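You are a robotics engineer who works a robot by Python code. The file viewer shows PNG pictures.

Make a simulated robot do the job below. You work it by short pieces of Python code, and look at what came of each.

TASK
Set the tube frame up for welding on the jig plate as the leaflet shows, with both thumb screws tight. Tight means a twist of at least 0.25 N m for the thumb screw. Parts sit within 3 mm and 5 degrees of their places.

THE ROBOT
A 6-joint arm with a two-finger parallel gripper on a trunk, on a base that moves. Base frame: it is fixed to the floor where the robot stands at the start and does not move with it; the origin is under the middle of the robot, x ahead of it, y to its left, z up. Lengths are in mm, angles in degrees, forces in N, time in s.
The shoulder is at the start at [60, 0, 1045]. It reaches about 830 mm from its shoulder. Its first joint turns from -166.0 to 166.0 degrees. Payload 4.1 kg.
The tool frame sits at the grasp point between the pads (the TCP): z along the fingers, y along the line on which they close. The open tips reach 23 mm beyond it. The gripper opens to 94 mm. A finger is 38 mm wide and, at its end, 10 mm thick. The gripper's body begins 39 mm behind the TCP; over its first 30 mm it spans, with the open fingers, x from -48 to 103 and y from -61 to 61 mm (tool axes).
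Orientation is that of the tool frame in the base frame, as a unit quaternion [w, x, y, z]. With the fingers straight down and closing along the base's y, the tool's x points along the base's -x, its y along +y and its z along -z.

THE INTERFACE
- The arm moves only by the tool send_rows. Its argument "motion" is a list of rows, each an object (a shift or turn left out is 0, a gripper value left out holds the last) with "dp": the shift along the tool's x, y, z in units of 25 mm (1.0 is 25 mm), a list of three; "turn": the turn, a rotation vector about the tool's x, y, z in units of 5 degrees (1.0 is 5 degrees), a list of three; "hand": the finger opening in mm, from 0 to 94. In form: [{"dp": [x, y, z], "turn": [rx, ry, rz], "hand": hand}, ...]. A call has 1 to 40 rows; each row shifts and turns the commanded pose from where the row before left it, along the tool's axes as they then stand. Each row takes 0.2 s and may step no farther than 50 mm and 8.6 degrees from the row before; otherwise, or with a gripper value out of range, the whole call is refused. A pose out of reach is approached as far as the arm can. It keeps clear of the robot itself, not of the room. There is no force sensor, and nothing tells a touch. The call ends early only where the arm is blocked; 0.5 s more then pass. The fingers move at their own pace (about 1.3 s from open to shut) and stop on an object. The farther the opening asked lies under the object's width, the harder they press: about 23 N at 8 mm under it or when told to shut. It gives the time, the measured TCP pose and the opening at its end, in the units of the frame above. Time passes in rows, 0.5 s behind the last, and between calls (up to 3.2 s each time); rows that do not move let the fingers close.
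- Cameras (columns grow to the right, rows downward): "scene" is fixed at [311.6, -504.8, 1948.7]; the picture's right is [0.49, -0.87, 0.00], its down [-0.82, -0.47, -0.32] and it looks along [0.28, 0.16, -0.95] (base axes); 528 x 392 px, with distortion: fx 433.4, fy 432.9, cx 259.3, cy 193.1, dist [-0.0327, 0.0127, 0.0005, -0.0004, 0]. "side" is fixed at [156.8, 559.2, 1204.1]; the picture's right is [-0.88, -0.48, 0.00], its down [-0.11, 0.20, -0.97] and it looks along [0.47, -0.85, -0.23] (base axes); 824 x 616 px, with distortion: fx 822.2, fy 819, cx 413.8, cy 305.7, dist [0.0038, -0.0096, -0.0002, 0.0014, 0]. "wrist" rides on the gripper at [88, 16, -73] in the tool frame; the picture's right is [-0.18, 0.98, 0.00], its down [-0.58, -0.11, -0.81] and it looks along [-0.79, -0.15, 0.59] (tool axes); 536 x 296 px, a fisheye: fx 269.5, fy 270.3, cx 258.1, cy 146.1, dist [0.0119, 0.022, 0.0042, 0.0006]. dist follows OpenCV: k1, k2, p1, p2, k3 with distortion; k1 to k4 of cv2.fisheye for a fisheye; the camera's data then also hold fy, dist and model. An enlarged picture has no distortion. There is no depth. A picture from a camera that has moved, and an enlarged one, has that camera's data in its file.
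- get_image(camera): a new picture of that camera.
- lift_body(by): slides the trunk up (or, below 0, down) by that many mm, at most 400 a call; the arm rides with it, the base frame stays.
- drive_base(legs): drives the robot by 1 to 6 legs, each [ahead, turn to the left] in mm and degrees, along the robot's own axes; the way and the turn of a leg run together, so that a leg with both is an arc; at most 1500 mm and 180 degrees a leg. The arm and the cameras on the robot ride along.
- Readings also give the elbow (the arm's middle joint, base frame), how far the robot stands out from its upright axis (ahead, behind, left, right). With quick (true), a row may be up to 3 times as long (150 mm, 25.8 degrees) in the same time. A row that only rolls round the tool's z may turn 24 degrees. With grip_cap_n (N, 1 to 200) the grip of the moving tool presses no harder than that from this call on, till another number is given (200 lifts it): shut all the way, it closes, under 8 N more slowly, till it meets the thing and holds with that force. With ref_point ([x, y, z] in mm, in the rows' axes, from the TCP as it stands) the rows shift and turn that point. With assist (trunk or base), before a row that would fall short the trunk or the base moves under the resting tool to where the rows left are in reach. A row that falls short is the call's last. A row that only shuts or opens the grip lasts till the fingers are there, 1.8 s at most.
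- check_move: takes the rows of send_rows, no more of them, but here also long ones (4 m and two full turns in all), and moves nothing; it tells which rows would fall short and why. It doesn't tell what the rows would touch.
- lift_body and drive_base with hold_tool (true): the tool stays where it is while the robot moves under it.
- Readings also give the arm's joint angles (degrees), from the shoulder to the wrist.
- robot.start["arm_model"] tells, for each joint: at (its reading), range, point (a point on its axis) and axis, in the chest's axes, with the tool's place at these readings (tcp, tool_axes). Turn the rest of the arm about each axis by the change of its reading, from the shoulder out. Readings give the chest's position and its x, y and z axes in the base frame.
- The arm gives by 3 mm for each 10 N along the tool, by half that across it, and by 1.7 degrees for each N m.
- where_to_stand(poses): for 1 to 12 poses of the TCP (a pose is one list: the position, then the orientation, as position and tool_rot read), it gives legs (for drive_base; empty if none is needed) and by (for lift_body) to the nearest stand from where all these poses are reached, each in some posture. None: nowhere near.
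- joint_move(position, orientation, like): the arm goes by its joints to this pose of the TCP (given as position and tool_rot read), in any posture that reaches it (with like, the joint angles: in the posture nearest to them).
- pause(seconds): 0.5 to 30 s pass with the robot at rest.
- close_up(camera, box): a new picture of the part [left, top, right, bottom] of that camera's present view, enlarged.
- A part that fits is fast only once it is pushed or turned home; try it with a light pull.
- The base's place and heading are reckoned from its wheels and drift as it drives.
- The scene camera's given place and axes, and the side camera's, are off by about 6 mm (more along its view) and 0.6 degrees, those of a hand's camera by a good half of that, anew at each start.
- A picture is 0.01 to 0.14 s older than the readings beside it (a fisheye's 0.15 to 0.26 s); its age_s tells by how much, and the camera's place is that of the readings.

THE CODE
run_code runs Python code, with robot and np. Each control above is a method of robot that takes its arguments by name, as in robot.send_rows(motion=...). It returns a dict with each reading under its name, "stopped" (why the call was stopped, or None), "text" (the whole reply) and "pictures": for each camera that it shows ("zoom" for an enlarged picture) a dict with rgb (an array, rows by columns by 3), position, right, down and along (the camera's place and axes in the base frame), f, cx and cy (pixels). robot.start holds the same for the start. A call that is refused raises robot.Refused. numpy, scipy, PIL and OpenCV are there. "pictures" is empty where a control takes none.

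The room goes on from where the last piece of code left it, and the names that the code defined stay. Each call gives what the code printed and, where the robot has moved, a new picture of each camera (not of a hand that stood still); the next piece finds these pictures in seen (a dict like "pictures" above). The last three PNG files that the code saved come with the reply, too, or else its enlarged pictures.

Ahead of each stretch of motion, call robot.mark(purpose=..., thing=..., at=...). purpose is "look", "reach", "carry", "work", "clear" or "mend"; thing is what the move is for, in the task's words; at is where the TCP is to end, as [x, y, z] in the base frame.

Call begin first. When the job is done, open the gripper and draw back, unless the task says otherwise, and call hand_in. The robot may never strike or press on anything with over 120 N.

Request:
begin()

```text
The code runs in /workdir/runs/start0.
t: 0.0
position: [423.6, -74.9, 1220.1]
tool_rot: [0.0, 0.0, 1.0, 0.0]
grip_width: 93.9
joint angles: [11.5, -0.3, 0.0, 89.6, 0.0, 90.7, -11.5]
elbow: [93.7, -7.4, 1357.4]
trunk travel left (down, up): [-475.0, 115.0]
robot x, y, heading: [2.3, -2.3, 0.1]
stands out: [472.0, 257.0, 268.0, 268.0]
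chest position: [0.2, 0.6, 1045.4]
chest axes: [[1.0, 0.0, 0.0], [0.0, 1.0, 0.0], [0.0, 0.0, 1.0]]
at 0 s; pictures: scene, wrist, side
```

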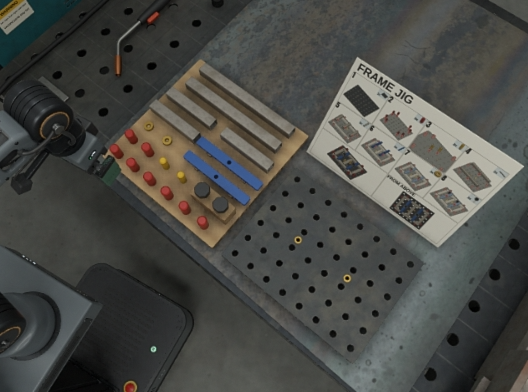

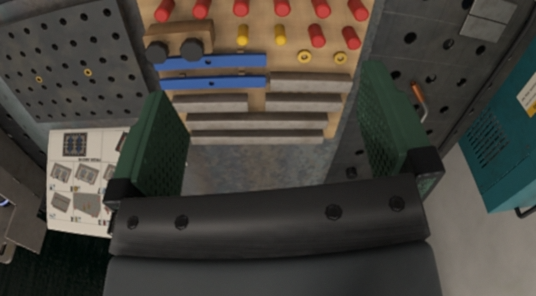

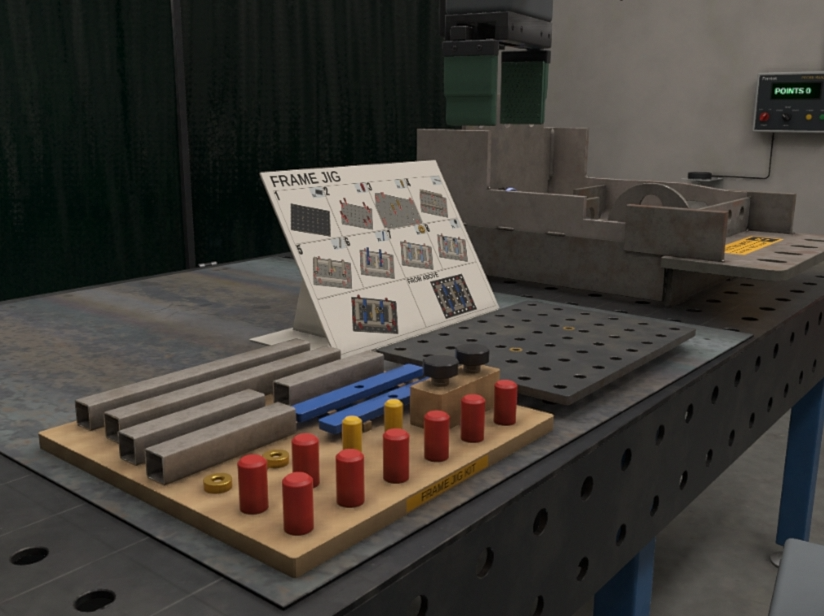

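```python
from PIL import Image
import cv2
print(robot.start.keys())
print(robot.start['arm_model'])
print(robot.start['text'])
for k,v in robot.start['pictures'].items():
    print(k,{a:b for a,b in v.items() if a!='rgb'})
r=robot.close_up(camera='scene',box=[300,50,528,250])
print(r['pictures'].keys()); z=r['pictures']['zoom']; print(z['rgb'].shape,{a:b for a,b in z.items() if a!='rgb'})
r=robot.close_up(camera='side',box=[255,150,505,360])
```

```text
dict_keys(['stopped', 'text', 't', 'position', 'tool_rot', 'grip_width', 'joint angles', 'elbow', 'trunk travel left (down, up)', 'robot x, y, heading', 'stands out', 'chest position', 'chest axes', 'pictures', 'arm_model'])
{'at': [11.49, -0.31, 0.0, 89.64, 0.0, 90.67, -11.49], 'range': [[-164.0, 164.0], [-84.0, 118.0], [0.0, 0.0], [2.0, 147.0], [-164.0, 164.0], [-115.0, 115.0], [-172.0, 172.0]], 'point': [[60.0, 0.0, -160.8], [60.0, 0.0, 0.1], [59.5, 0.1, 93.7], [93.9, -6.9, 312.4], [199.1, -28.3, 349.9], [423.6, -73.9, 352.5], [423.5, -73.9, 282.5]], 'axis': [[0.0, 0.0, -1.0], [0.1991, 0.98, 0.0], [0.0, 0.0, 0.0], [0.1991, 0.98, 0.0], [0.9799, -0.1991, 0.0115], [0.1991, 0.98, 0.0], [-0.0001, 0.0, -1.0]], 'slides': [False, False, False, False, False, False, False], 'tcp': [423.5, -73.9, 175.5], 'tool_axes': [[-1.0, -0.0001, 0.0001], [-0.0001, 1.0, 0.0], [-0.0001, 0.0, -1.0]]}
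t: 0.0
position: [423.6, -74.9, 1220.1]
tool_rot: [0.0, 0.0, 1.0, 0.0]
grip_width: 93.9
joint angles: [11.5, -0.3, 0.0, 89.6, 0.0, 90.7, -11.5]
elbow: [93.7, -7.4, 1357.4]
trunk travel left (down, up): [-475.0, 115.0]
robot x, y, heading: [2.3, -2.3, 0.1]
stands out: [472.0, 257.0, 268.0, 268.0]
chest position: [0.2, 0.6, 1045.4]
chest axes: [[1.0, 0.0, 0.0], [0.0, 1.0, 0.0], [0.0, 0.0, 1.0]]
scene {'position': array([ 311.6, -504.8, 1948.7]), 'right': array([ 0.4932, -0.8699,  0.    ]), 'down': array([-0.8248, -0.4676, -0.3178]), 'along': array([ 0.2765,  0.1567, -0.9482]), 'f': 433.4, 'cx': 259.3, 'cy': 193.1, 'fy': 432.9, 'dist': array([-0.0327,  0.0127,  0.0005, -0.0004,  0.    ]), 'model': 'radial', 'age_s': 0.083}
wrist {'position': array([ 335.2,  -57.3, 1295.8]), 'right': array([ 1.841e-01,  9.829e-01, -7.000e-04]), 'down': array([ 0.5817, -0.1083,  0.8062]), 'along': array([ 0.7924, -0.1487, -0.5917]), 'f': 269.5, 'cx': 258.1, 'cy': 146.1, 'fy': 270.3, 'dist': array([0.0119, 0.022 , 0.0042, 0.0006]), 'model': 'fisheye', 'age_s': 0.224}
side {'position': array([ 156.8,  559.2, 1204.1]), 'right': array([-0.8772, -0.4801,  0.    ]), 'down': array([-0.1096,  0.2003, -0.9736]), 'along': array([ 0.4674, -0.854 , -0.2284]), 'f': 822.2, 'cx': 413.8, 'cy': 305.7, 'fy': 819.0, 'dist': array([ 0.0038, -0.0096, -0.0002,  0.0014,  0.    ]), 'model': 'radial', 'age_s': 0.084}
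dict_keys(['zoom'])
(393, 528, 3) {'position': array([ 311.6, -504.8, 1948.7]), 'right': array([ 0.4932, -0.8699,  0.    ]), 'down': array([-0.8248, -0.4676, -0.3178]), 'along': array([ 0.2765,  0.1567, -0.9482]), 'f': 838.7, 'cx': -4.4, 'cy': 281.4, 'age_s': 0.083}
at 0 s; pictures: 002_zoom.png, 003_zoom.png
```

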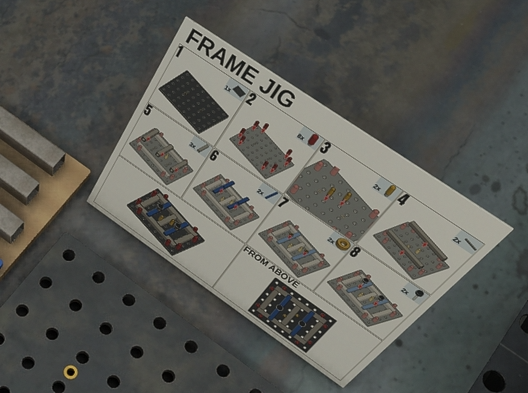

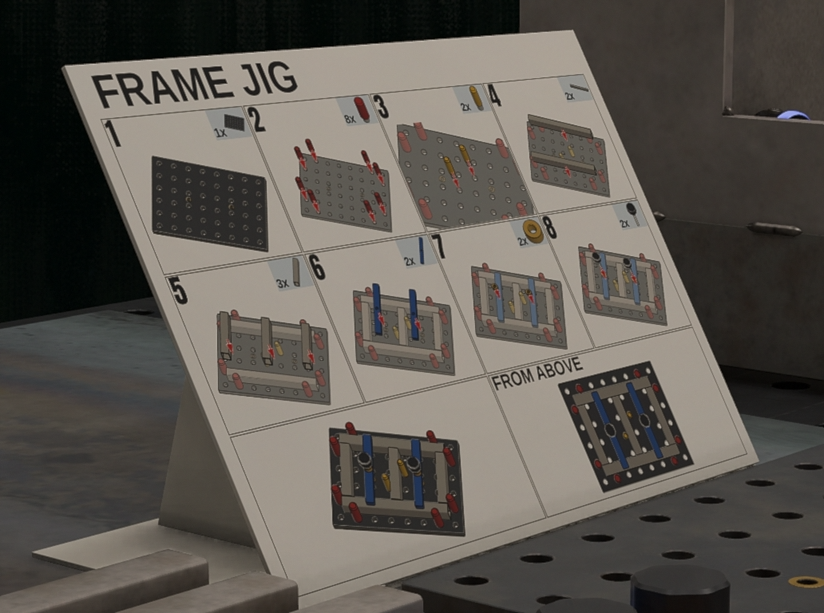

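```python
def zoom(cam,box):
    return robot.close_up(camera=cam,box=[int(b) for b in box])['pictures']['zoom']
def save(img,name,s=1):
    im=Image.fromarray(np.asarray(img).astype(np.uint8))
    if s!=1: im=im.resize((int(im.width*s),int(im.height*s)),Image.LANCZOS)
    im.save(name)
za=zoom('side',[395,255,500,335]); print(za['rgb'].shape, za['f'])
zb=zoom('scene',[372,176,452,240]); print(zb['rgb'].shape, zb['f'])
zc=zoom('side',[320,270,420,345])
save(za['rgb'],'a.png',1.4);save(zb['rgb'],'b.png',2);save(zc['rgb'],'c.png',1.4)
```

```text
(613, 824, 3) 6274.7
(393, 528, 3) 2639.3
at 0 s; pictures: a.png, b.png, c.png
```

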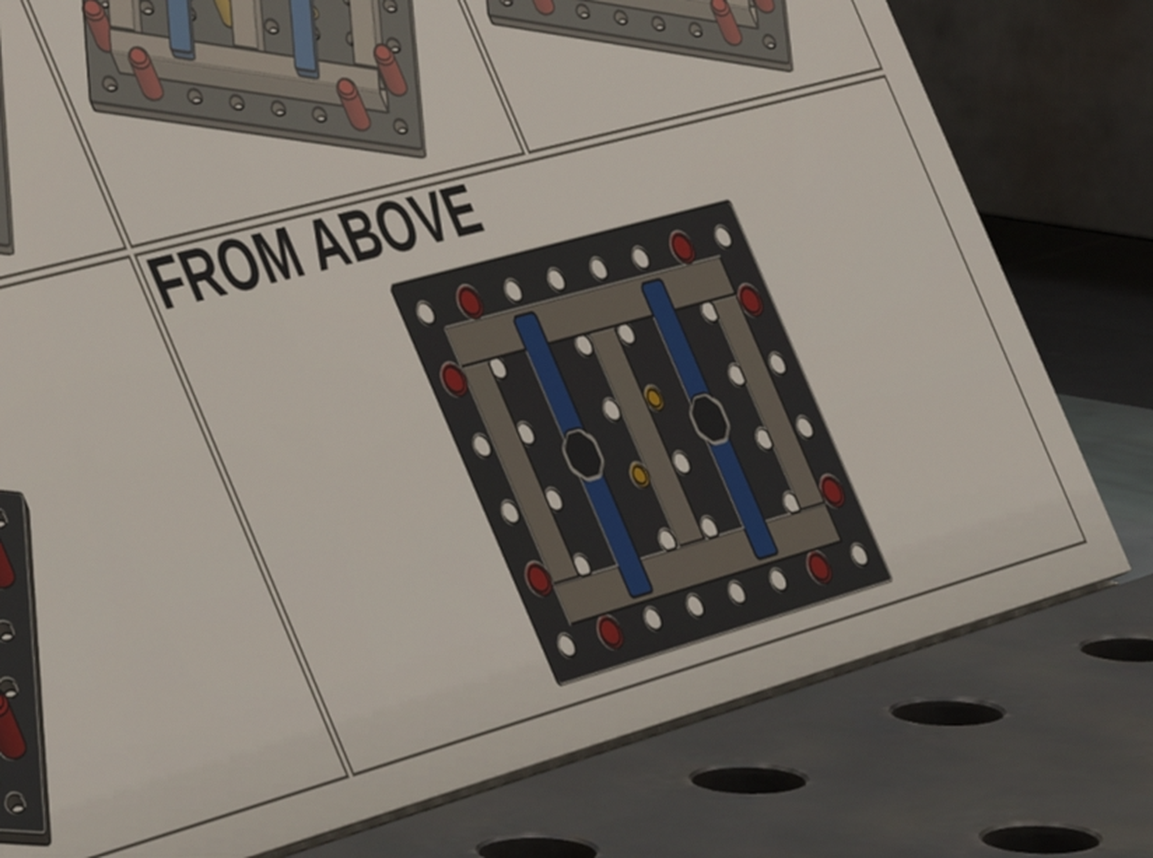

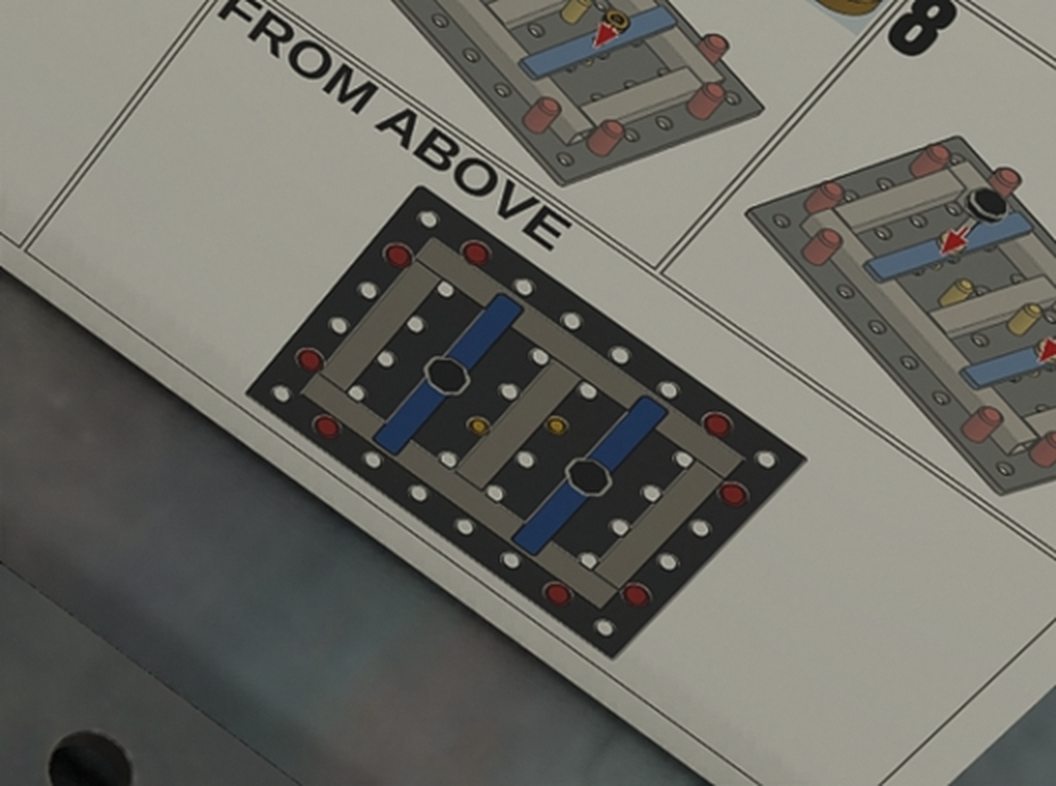

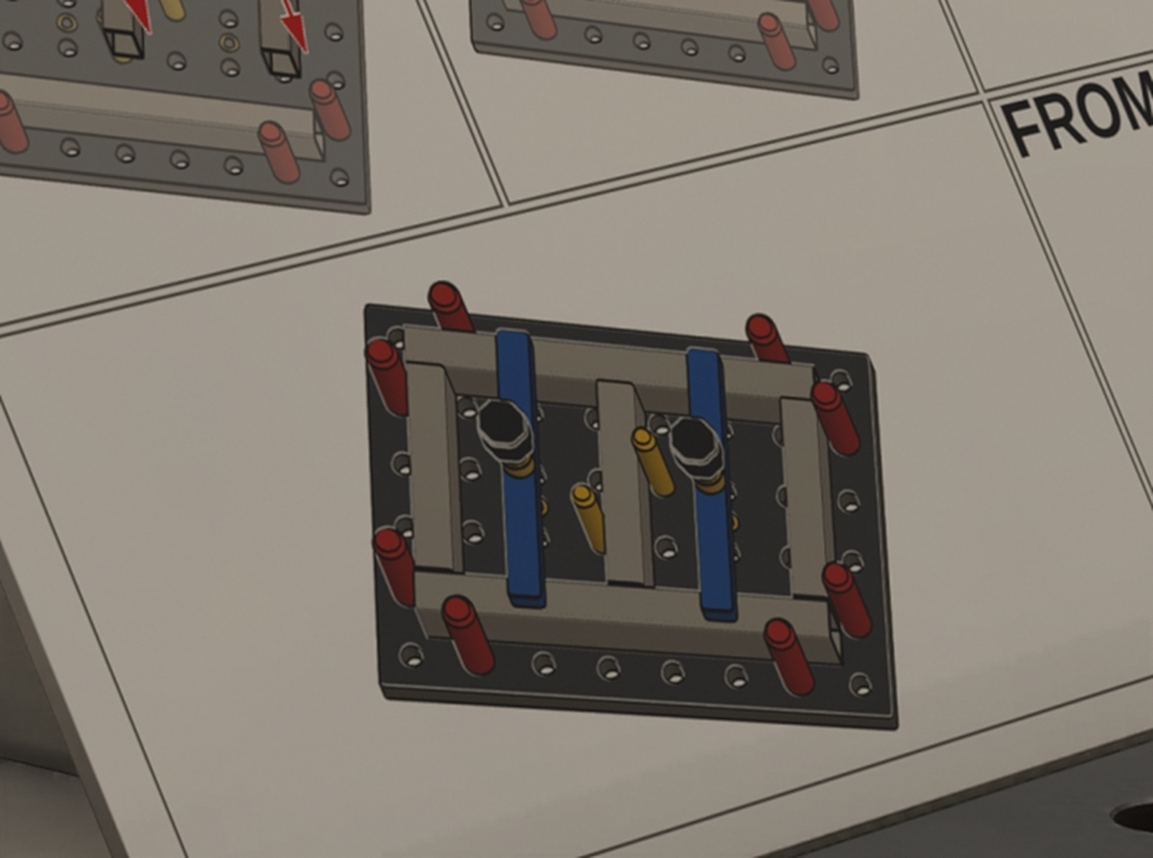

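```python
za=zoom('side',[275,180,375,250]); zb=zoom('side',[365,170,465,240]); zc=zoom('side',[300,230,400,295])
save(za['rgb'],'a.png',1.4);save(zb['rgb'],'b.png',1.4);save(zc['rgb'],'c.png',1.4)
```

```text
at 0 s; pictures: a.png, b.png, c.png
```

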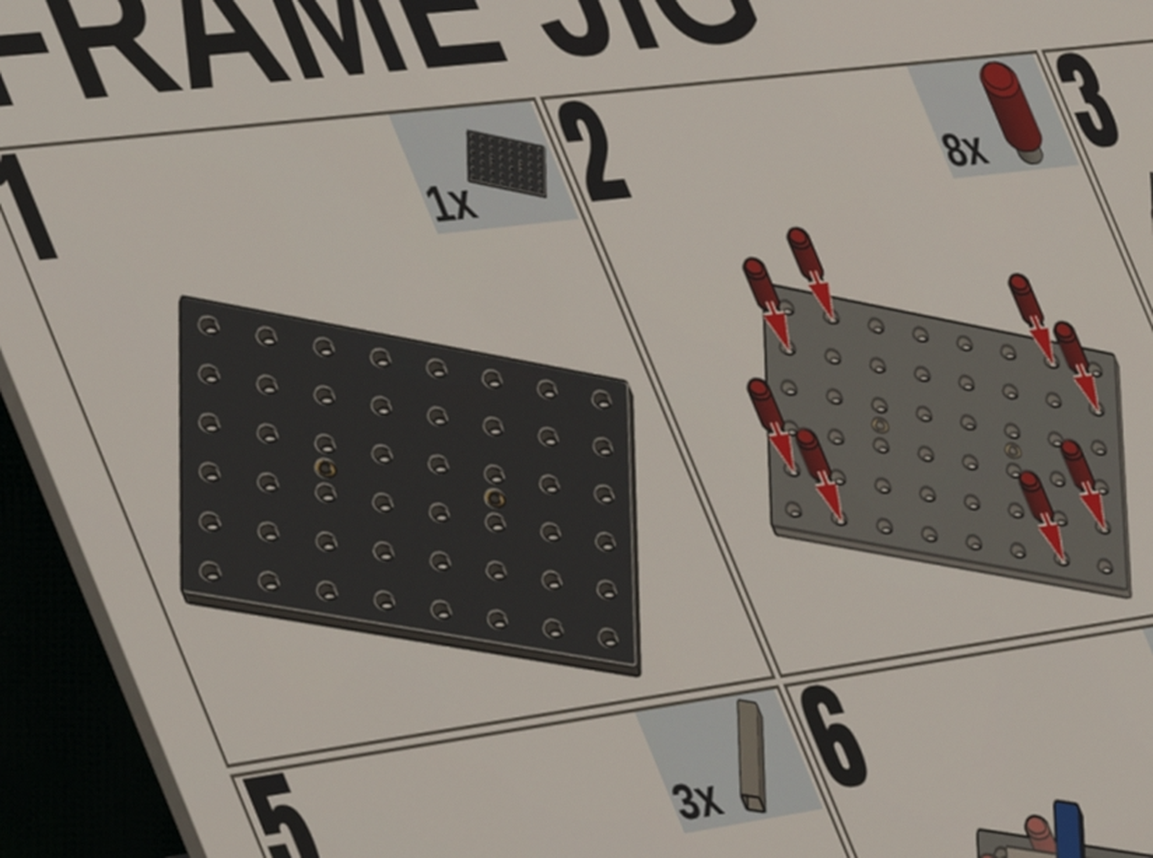

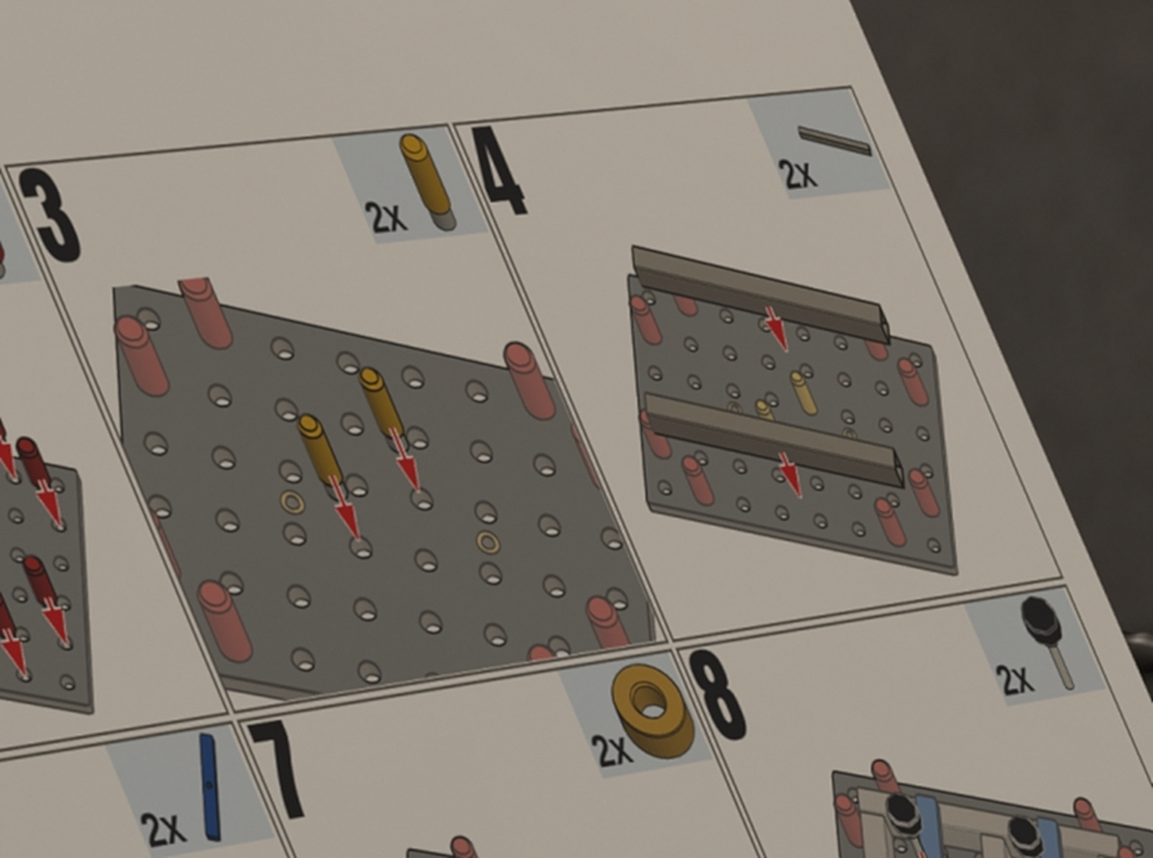

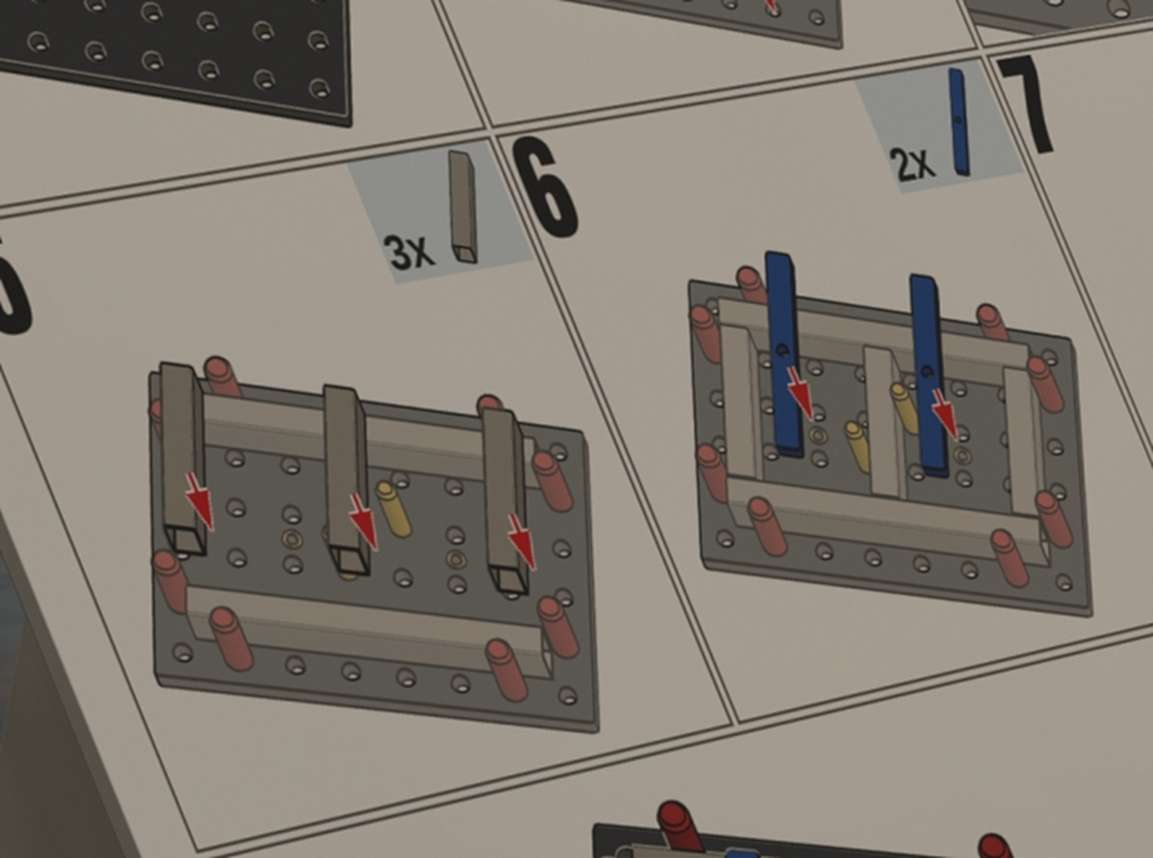

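```python
za=zoom('side',[385,215,480,275]); zb=zoom('side',[190,390,400,545]); zc=zoom('side',[370,330,540,455])
save(za['rgb'],'a.png',1.4);save(zb['rgb'],'b.png',1.4);save(zc['rgb'],'c.png',1.4)
```

```text
at 0 s; pictures: a.png, b.png, c.png
```

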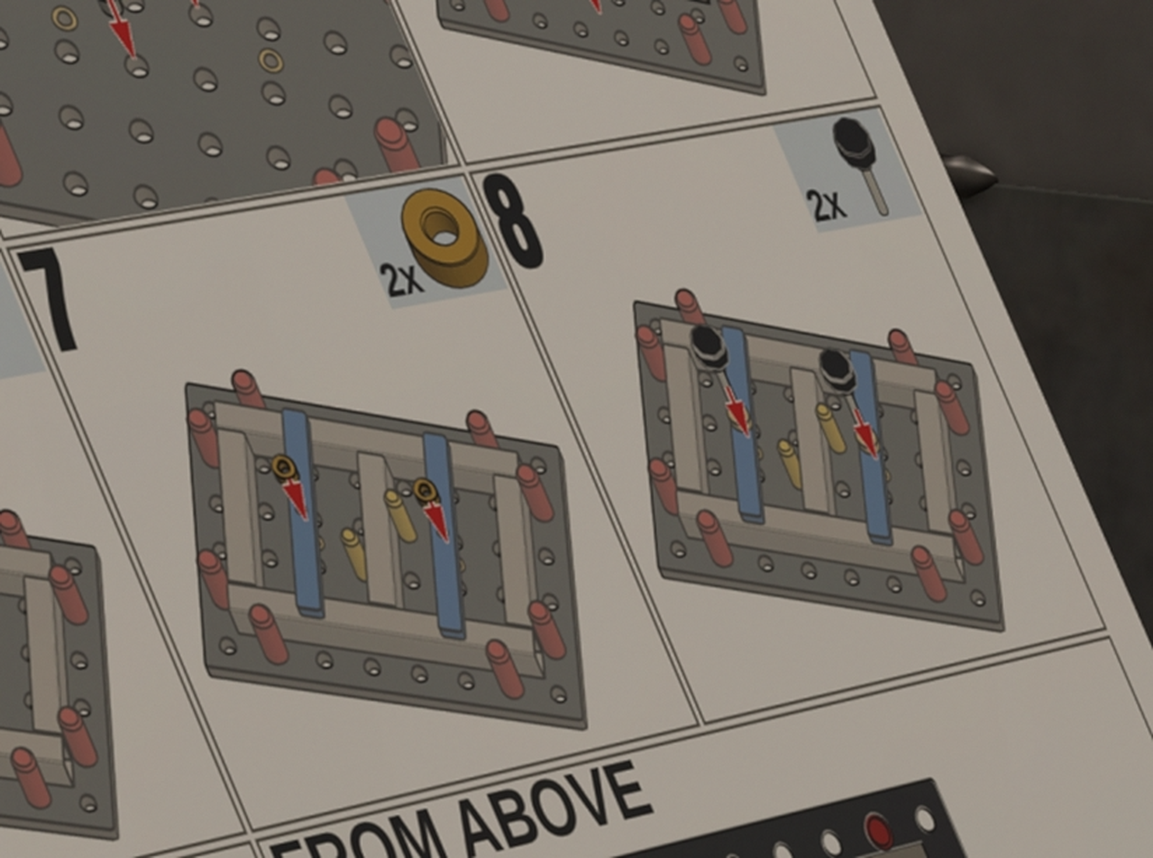

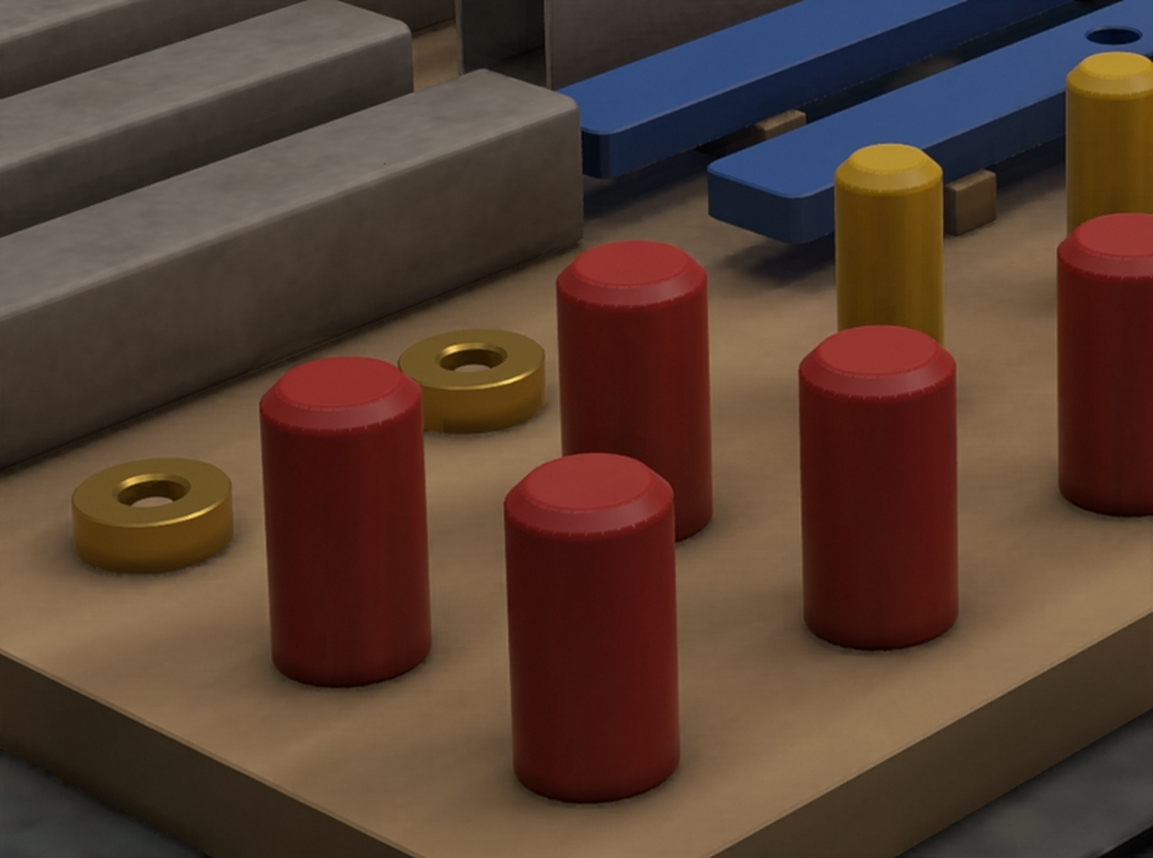

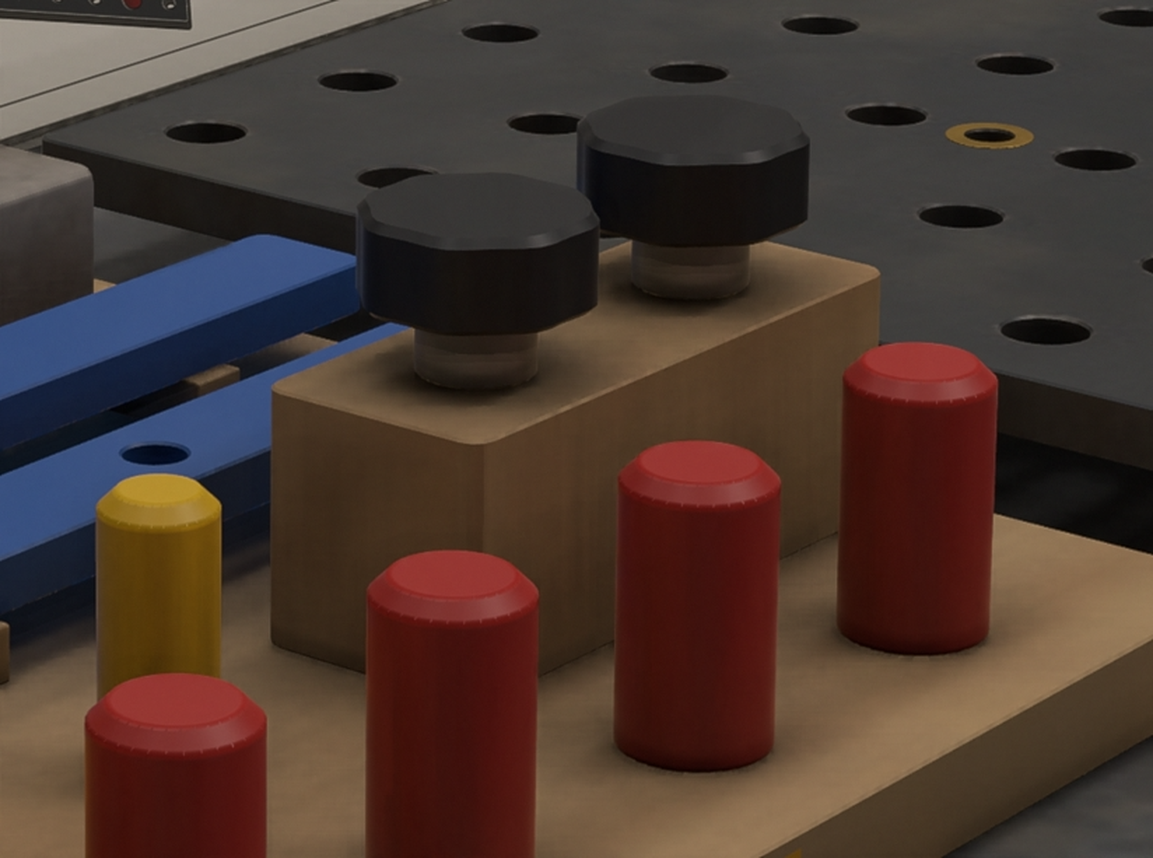

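```python
S1=zoom('scene',[95,105,255,255]); S2=zoom('scene',[135,50,320,210]); S3=zoom('scene',[215,160,430,365])
save(S1['rgb'],'a.png',2);save(S2['rgb'],'b.png',2);save(S3['rgb'],'c.png',2)
for z in (S1,S2,S3): print(z['f'],z['cx'],z['cy'])
```

```text
1127.6 484.3 230.7
1056.6 341.9 351.4
822.3 142.6 63.2
at 0 s; pictures: a.png, b.png, c.png
```

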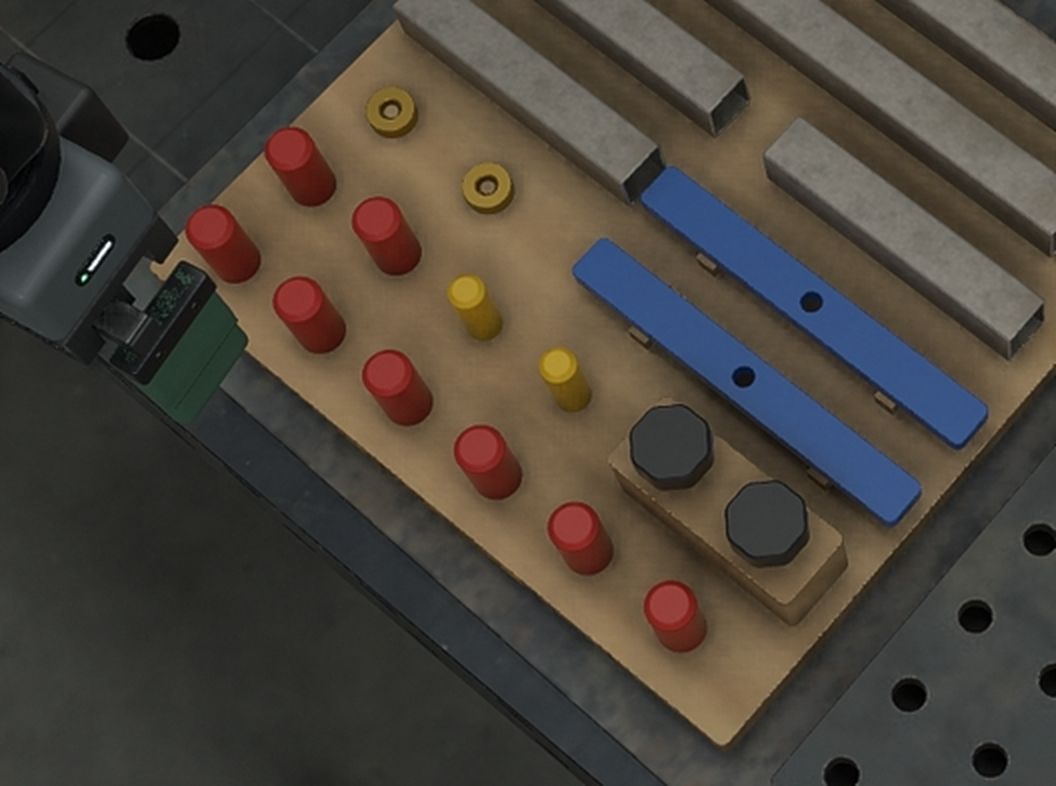

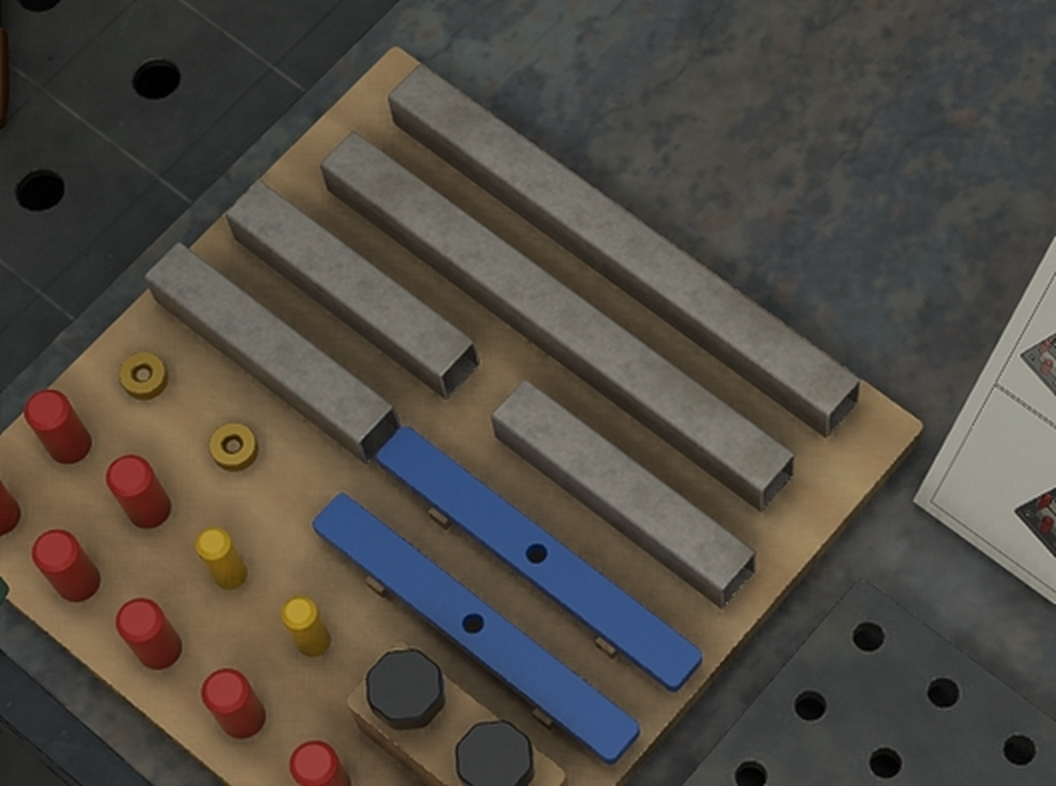

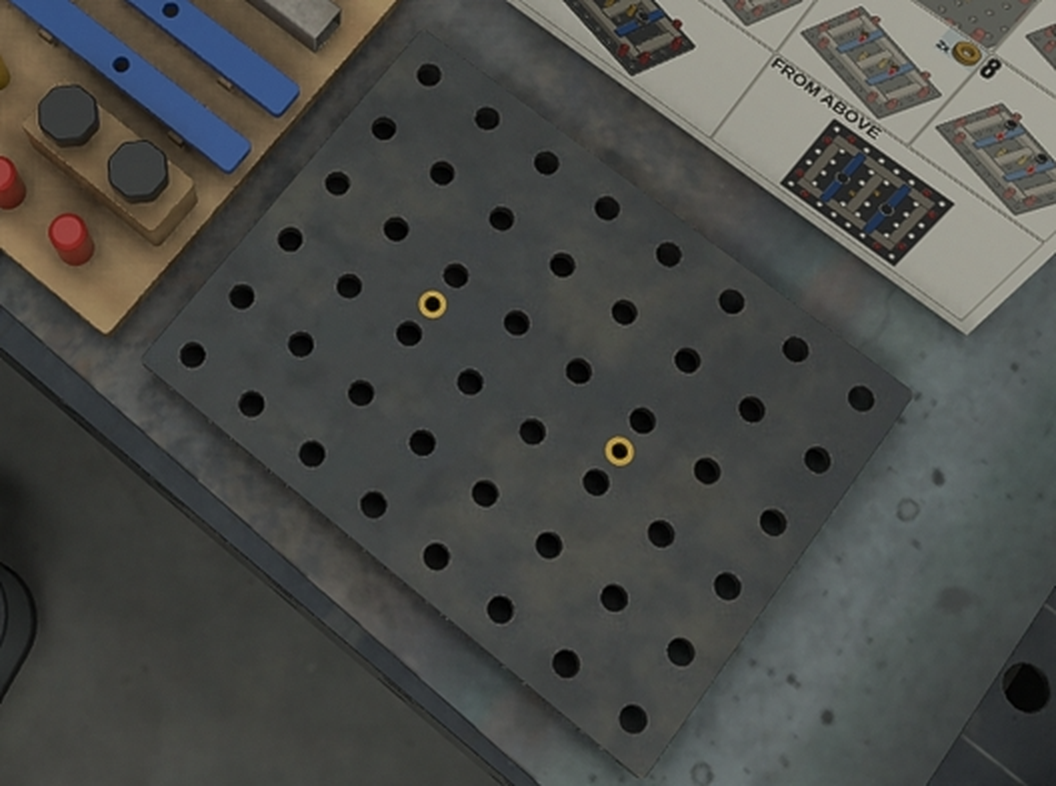

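```python
import numpy as np, cv2, pickle
from scipy.spatial.transform import Rotation as Rot
from scipy.optimize import least_squares
np.set_printoptions(precision=2,suppress=True,linewidth=170)
def Rcam(p):
    M=np.array([p['right'],p['down'],p['along']],float).T
    u,s,vt=np.linalg.svd(M); return u@vt
def mosaic(cam,box,scale=6):
    base=robot.start['pictures'][cam]; H,W=base['rgb'].shape[:2]
    F=base['f']*scale
    x0,y0,x1,y1=box
    cx=(base['cx']-x0)*scale; cy=(base['cy']-y0)*scale
    w=int((x1-x0)*scale); h=int((y1-y0)*scale)
    acc=np.zeros((h,w,3),np.float32); wt=np.zeros((h,w),np.float32)
    tw=W/scale; th=H/scale
    nx=max(1,int(np.ceil((x1-x0-tw)/(tw*0.85)))+1); ny=max(1,int(np.ceil((y1-y0-th)/(th*0.85)))+1)
    for xx in (np.linspace(x0,x1-tw,nx) if nx>1 else [(x0+x1-tw)/2]):
        for yy in (np.linspace(y0,y1-th,ny) if ny>1 else [(y0+y1-th)/2]):
            z=zoom(cam,[max(0,xx),max(0,yy),min(W,xx+tw),min(H,yy+th)])
            k=F/z['f']
            A=np.array([[k,0,cx-k*z['cx']],[0,k,cy-k*z['cy']]])
            hh,ww=z['rgb'].shape[:2]
            m=np.minimum(np.minimum(np.arange(hh),np.arange(hh)[::-1])[:,None],np.minimum(np.arange(ww),np.arange(ww)[::-1])[None,:]).astype(np.float32)
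            m=np.clip(m-2,0,30)
            mw=cv2.warpAffine(m,A,(w,h)); im=cv2.warpAffine(z['rgb'].astype(np.float32),A,(w,h),flags=cv2.INTER_CUBIC)
            acc+=im*mw[...,None]; wt+=mw
    rgb=np.clip(acc/np.maximum(wt,1e-6)[...,None],0,255).astype(np.uint8)
    return dict(rgb=rgb,position=base['position'],right=base['right'],down=base['down'],along=base['along'],f=F,cx=cx,cy=cy,cam=cam)
MS=mosaic('scene',[95,50,435,370]); MD=mosaic('side',[30,280,710,590])
print(MS['rgb'].shape,MD['rgb'].shape)
save(MS['rgb'],'a.png',0.5); save(MD['rgb'],'b.png',0.35); save(MD['rgb'][:800,2000:],'c.png',0.7)
```

```text
(1920, 2040, 3) (1860, 4080, 3)
at 0 s; pictures: a.png, b.png, c.png
```

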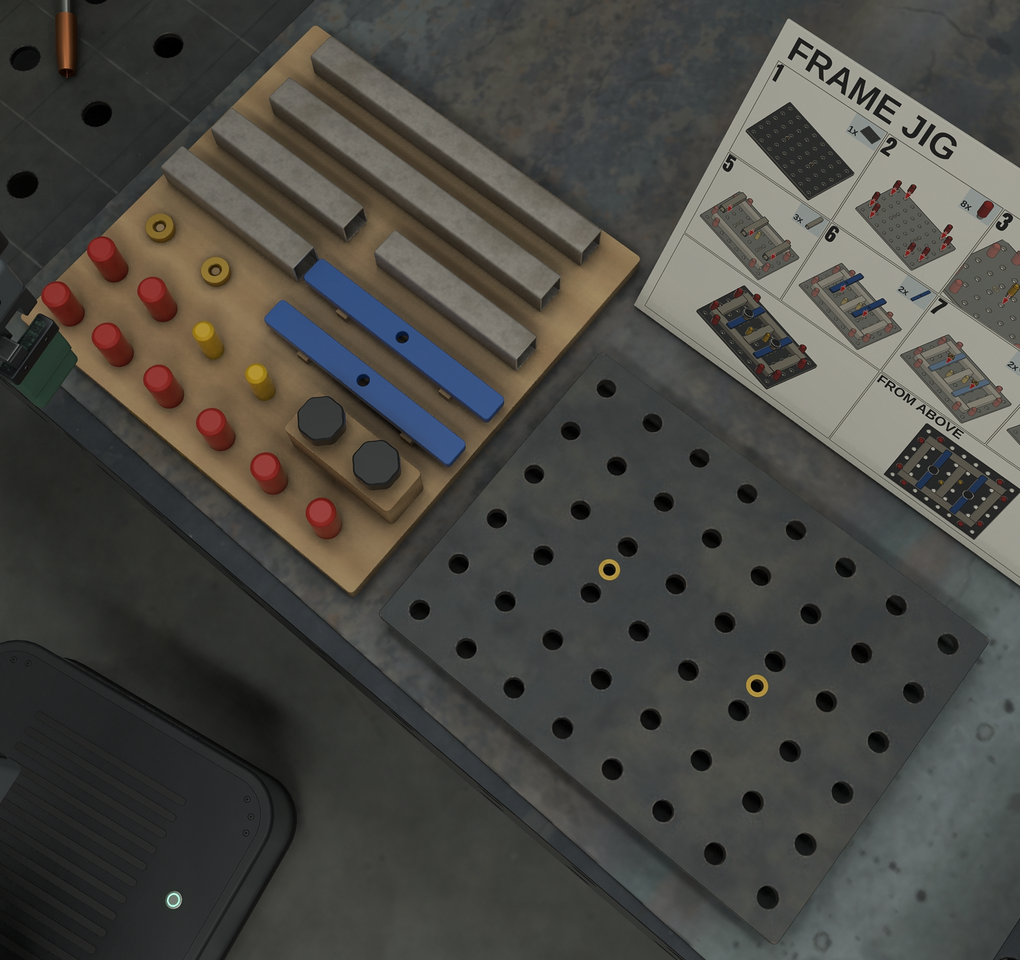

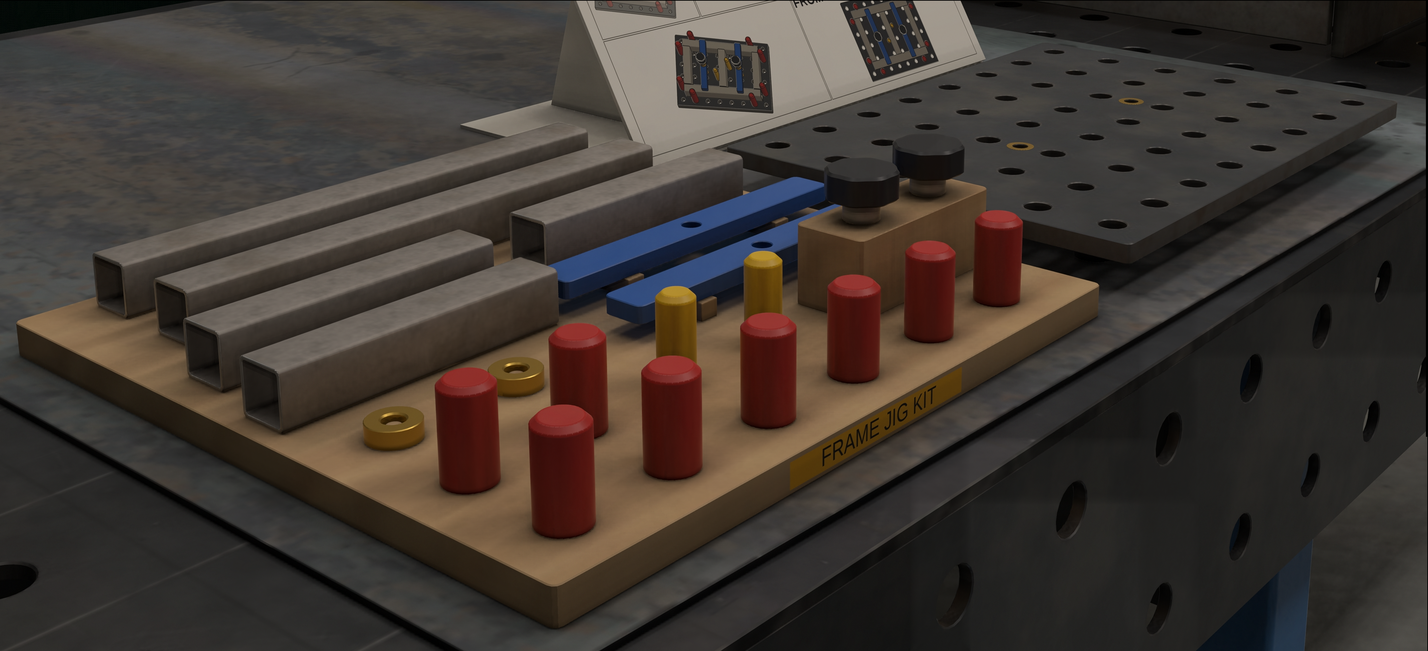

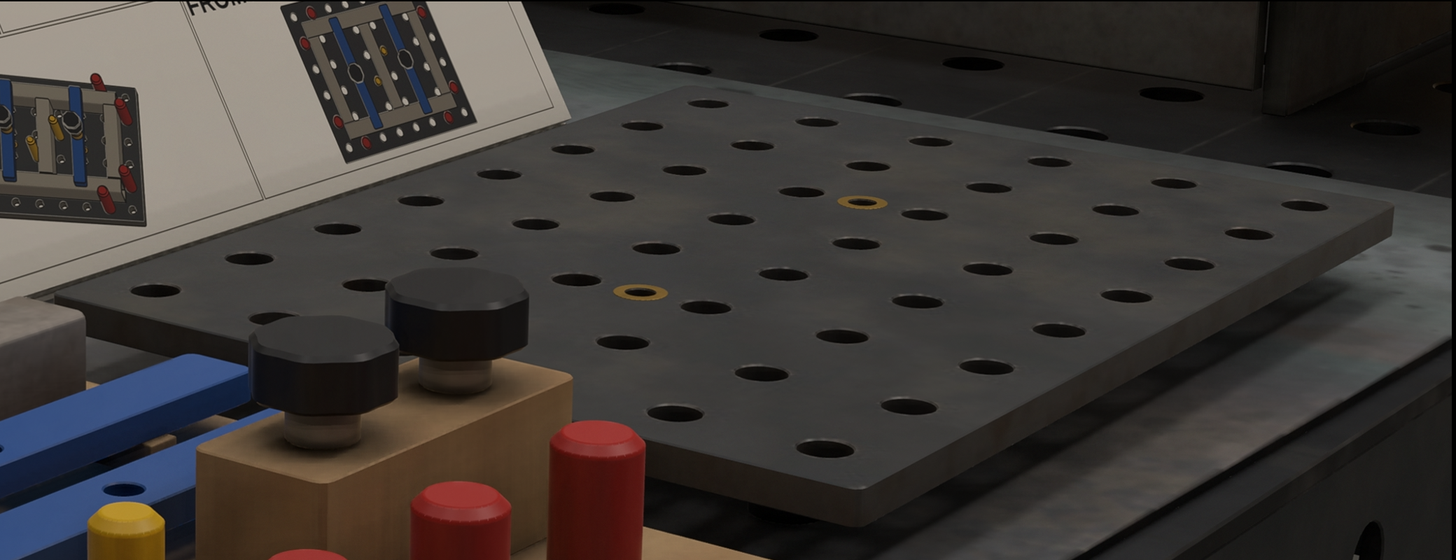

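```python
COR={'scene':np.zeros(6),'side':np.zeros(6),'wrist':np.zeros(6)}  # rotvec (rad, camera-mount axes), shift mm
def pose(p,cor=None):
    c=(COR if cor is None else cor)[p['cam']]
    R=Rcam(p); t=np.array(p['position'],float)
    if p['cam']=='wrist':
        Rt=p['Rt']
        return Rt@Rot.from_rotvec(c[:3]).as_matrix()@Rt.T@R, t+Rt@c[3:]
    return Rot.from_rotvec(c[:3]).as_matrix()@R, t+c[3:]
def proj(p,P,cor=None):
    R,t=pose(p,cor); Q=(np.asarray(P,float)-t)@R
    if p.get('model')=='fisheye':
        r=np.hypot(Q[...,0],Q[...,1]); th=np.arctan2(r,Q[...,2]); k=p['dist']
        td=th*(1+k[0]*th**2+k[1]*th**4+k[2]*th**6+k[3]*th**8); s=td/np.maximum(r,1e-9)
        return np.stack([p['f']*s*Q[...,0]+p['cx'],p['fy']*s*Q[...,1]+p['cy']],-1)
    x=Q[...,0]/Q[...,2]; y=Q[...,1]/Q[...,2]
    if p.get('model')=='radial':
        k=p['dist']; r2=x*x+y*y; g=1+k[0]*r2+k[1]*r2**2+k[4]*r2**3
        x,y=x*g+2*k[2]*x*y+k[3]*(r2+2*x*x), y*g+k[2]*(r2+2*y*y)+2*k[3]*x*y
    return np.stack([p['f']*x+p['cx'],p.get('fy',p['f'])*y+p['cy']],-1)
def ray(p,uv,cor=None):
    R,t=pose(p,cor); uv=np.asarray(uv,float)
    K=np.array([[p['f'],0,p['cx']],[0,p.get('fy',p['f']),p['cy']],[0,0,1]])
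    if p.get('model')=='fisheye':
        xy=cv2.fisheye.undistortPoints(uv.reshape(-1,1,2),K,np.array(p['dist'])).reshape(uv.shape)
    elif p.get('model')=='radial':
        xy=cv2.undistortPoints(uv.reshape(-1,1,2),K,np.array(p['dist'])).reshape(uv.shape)
    else: xy=(uv-[p['cx'],p['cy']])/p['f']
    d=np.concatenate([xy,np.ones(xy.shape[:-1]+(1,))],-1)@R.T
    return t,d/np.linalg.norm(d,axis=-1,keepdims=True)
def onz(p,uv,z,cor=None):
    t,d=ray(p,uv,cor); return t+d*((z-t[2])/d[...,2])[...,None]
def tri(obs,cor=None):
    A=np.zeros((3,3));b=np.zeros(3);L=[]
    for p,uv in obs:
        t,d=ray(p,uv,cor); M=np.eye(3)-np.outer(d,d); A+=M; b+=M@t; L.append((M,t))
    X=np.linalg.solve(A,b); return X,[round(float(np.linalg.norm(M@(X-t))),2) for M,t in L]
c_=lambda u,v:(2000+u/0.7,v/0.7)
a_=lambda u,v:(u*2,v*2)
b_=lambda u,v:(u/0.35,v/0.35)
for n,s,d in [('h00',a_(419,609),c_(825,448)),('h50',a_(606,388),c_(155,290)),('h07',a_(767,897),c_(1304,205)),('h57',a_(947,644),c_(708,103)),('t1',a_(609,569),c_(640,292)),('t2',a_(757,685),c_(862,202)),
              ('r0',a_(56,296),b_(561,414)),('r5',a_(320,512),b_(998,217)),('w0',a_(160,226),b_(394,418)),('k0',a_(320,419),b_(863,169))]:
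    print(n,*tri([(MS,s),(MD,d)]))
```

```text
h00 [ 455.67 -352.82  882.54] [0.42, 0.42]
h50 [ 702.55 -396.46  884.46] [1.12, 1.12]
h07 [ 394.   -700.74  881.97] [1.7, 1.7]
h57 [ 641.57 -744.07  884.11] [2.53, 2.53]
t1 [ 561.84 -473.94  883.57] [1.23, 1.23]
t2 [ 535.74 -623.27  883.31] [1.94, 1.94]
r0 [535.44  59.08 913.65] [3.34, 3.34]
r5 [ 481.56 -245.28  914.02] [0.71, 0.71]
w0 [645.74  35.56 878.13] [1.64, 1.64]
k0 [ 543.74 -210.3   940.6 ] [0.37, 0.37]
at 0 s; pictures: none, as the robot has not moved
```

```python
def ortho(p,c,z,half,res=0.25,ang=0,cor=None):
    # image: up = +u (ang from base x), left = +v
    hx,hy=(half,half) if np.isscalar(half) else half
    a=np.radians(ang); eu=np.array([np.cos(a),np.sin(a),0]); ev=np.array([-np.sin(a),np.cos(a),0])
    us=np.arange(hx,-hx-1e-6,-res); vs=np.arange(hy,-hy-1e-6,-res)
    P=np.array([c[0],c[1],z])+us[:,None,None]*eu+vs[None,:,None]*ev
    uv=proj(p,P,cor).astype(np.float32)
    return cv2.remap(p['rgb'],uv[...,0],uv[...,1],cv2.INTER_CUBIC),P
def gain(im,g=2.0): return np.clip(im.astype(float)*g,0,255).astype(np.uint8)
o1,_=ortho(MS,[548.5,-548.5],883,(150,200),0.4,-10); o2,_=ortho(MD,[548.5,-548.5],883,(150,200),0.4,-10)
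save(gain(o1),'a.png'); save(gain(o2),'b.png')
o1,_=ortho(MS,[562,-474],883,(40,65),0.125,-10); o2,_=ortho(MD,[562,-474],883,(40,65),0.125,-10)
save(gain(np.vstack([o1,o2])),'c.png')
```

```text
at 0 s; pictures: a.png, b.png, c.png
```

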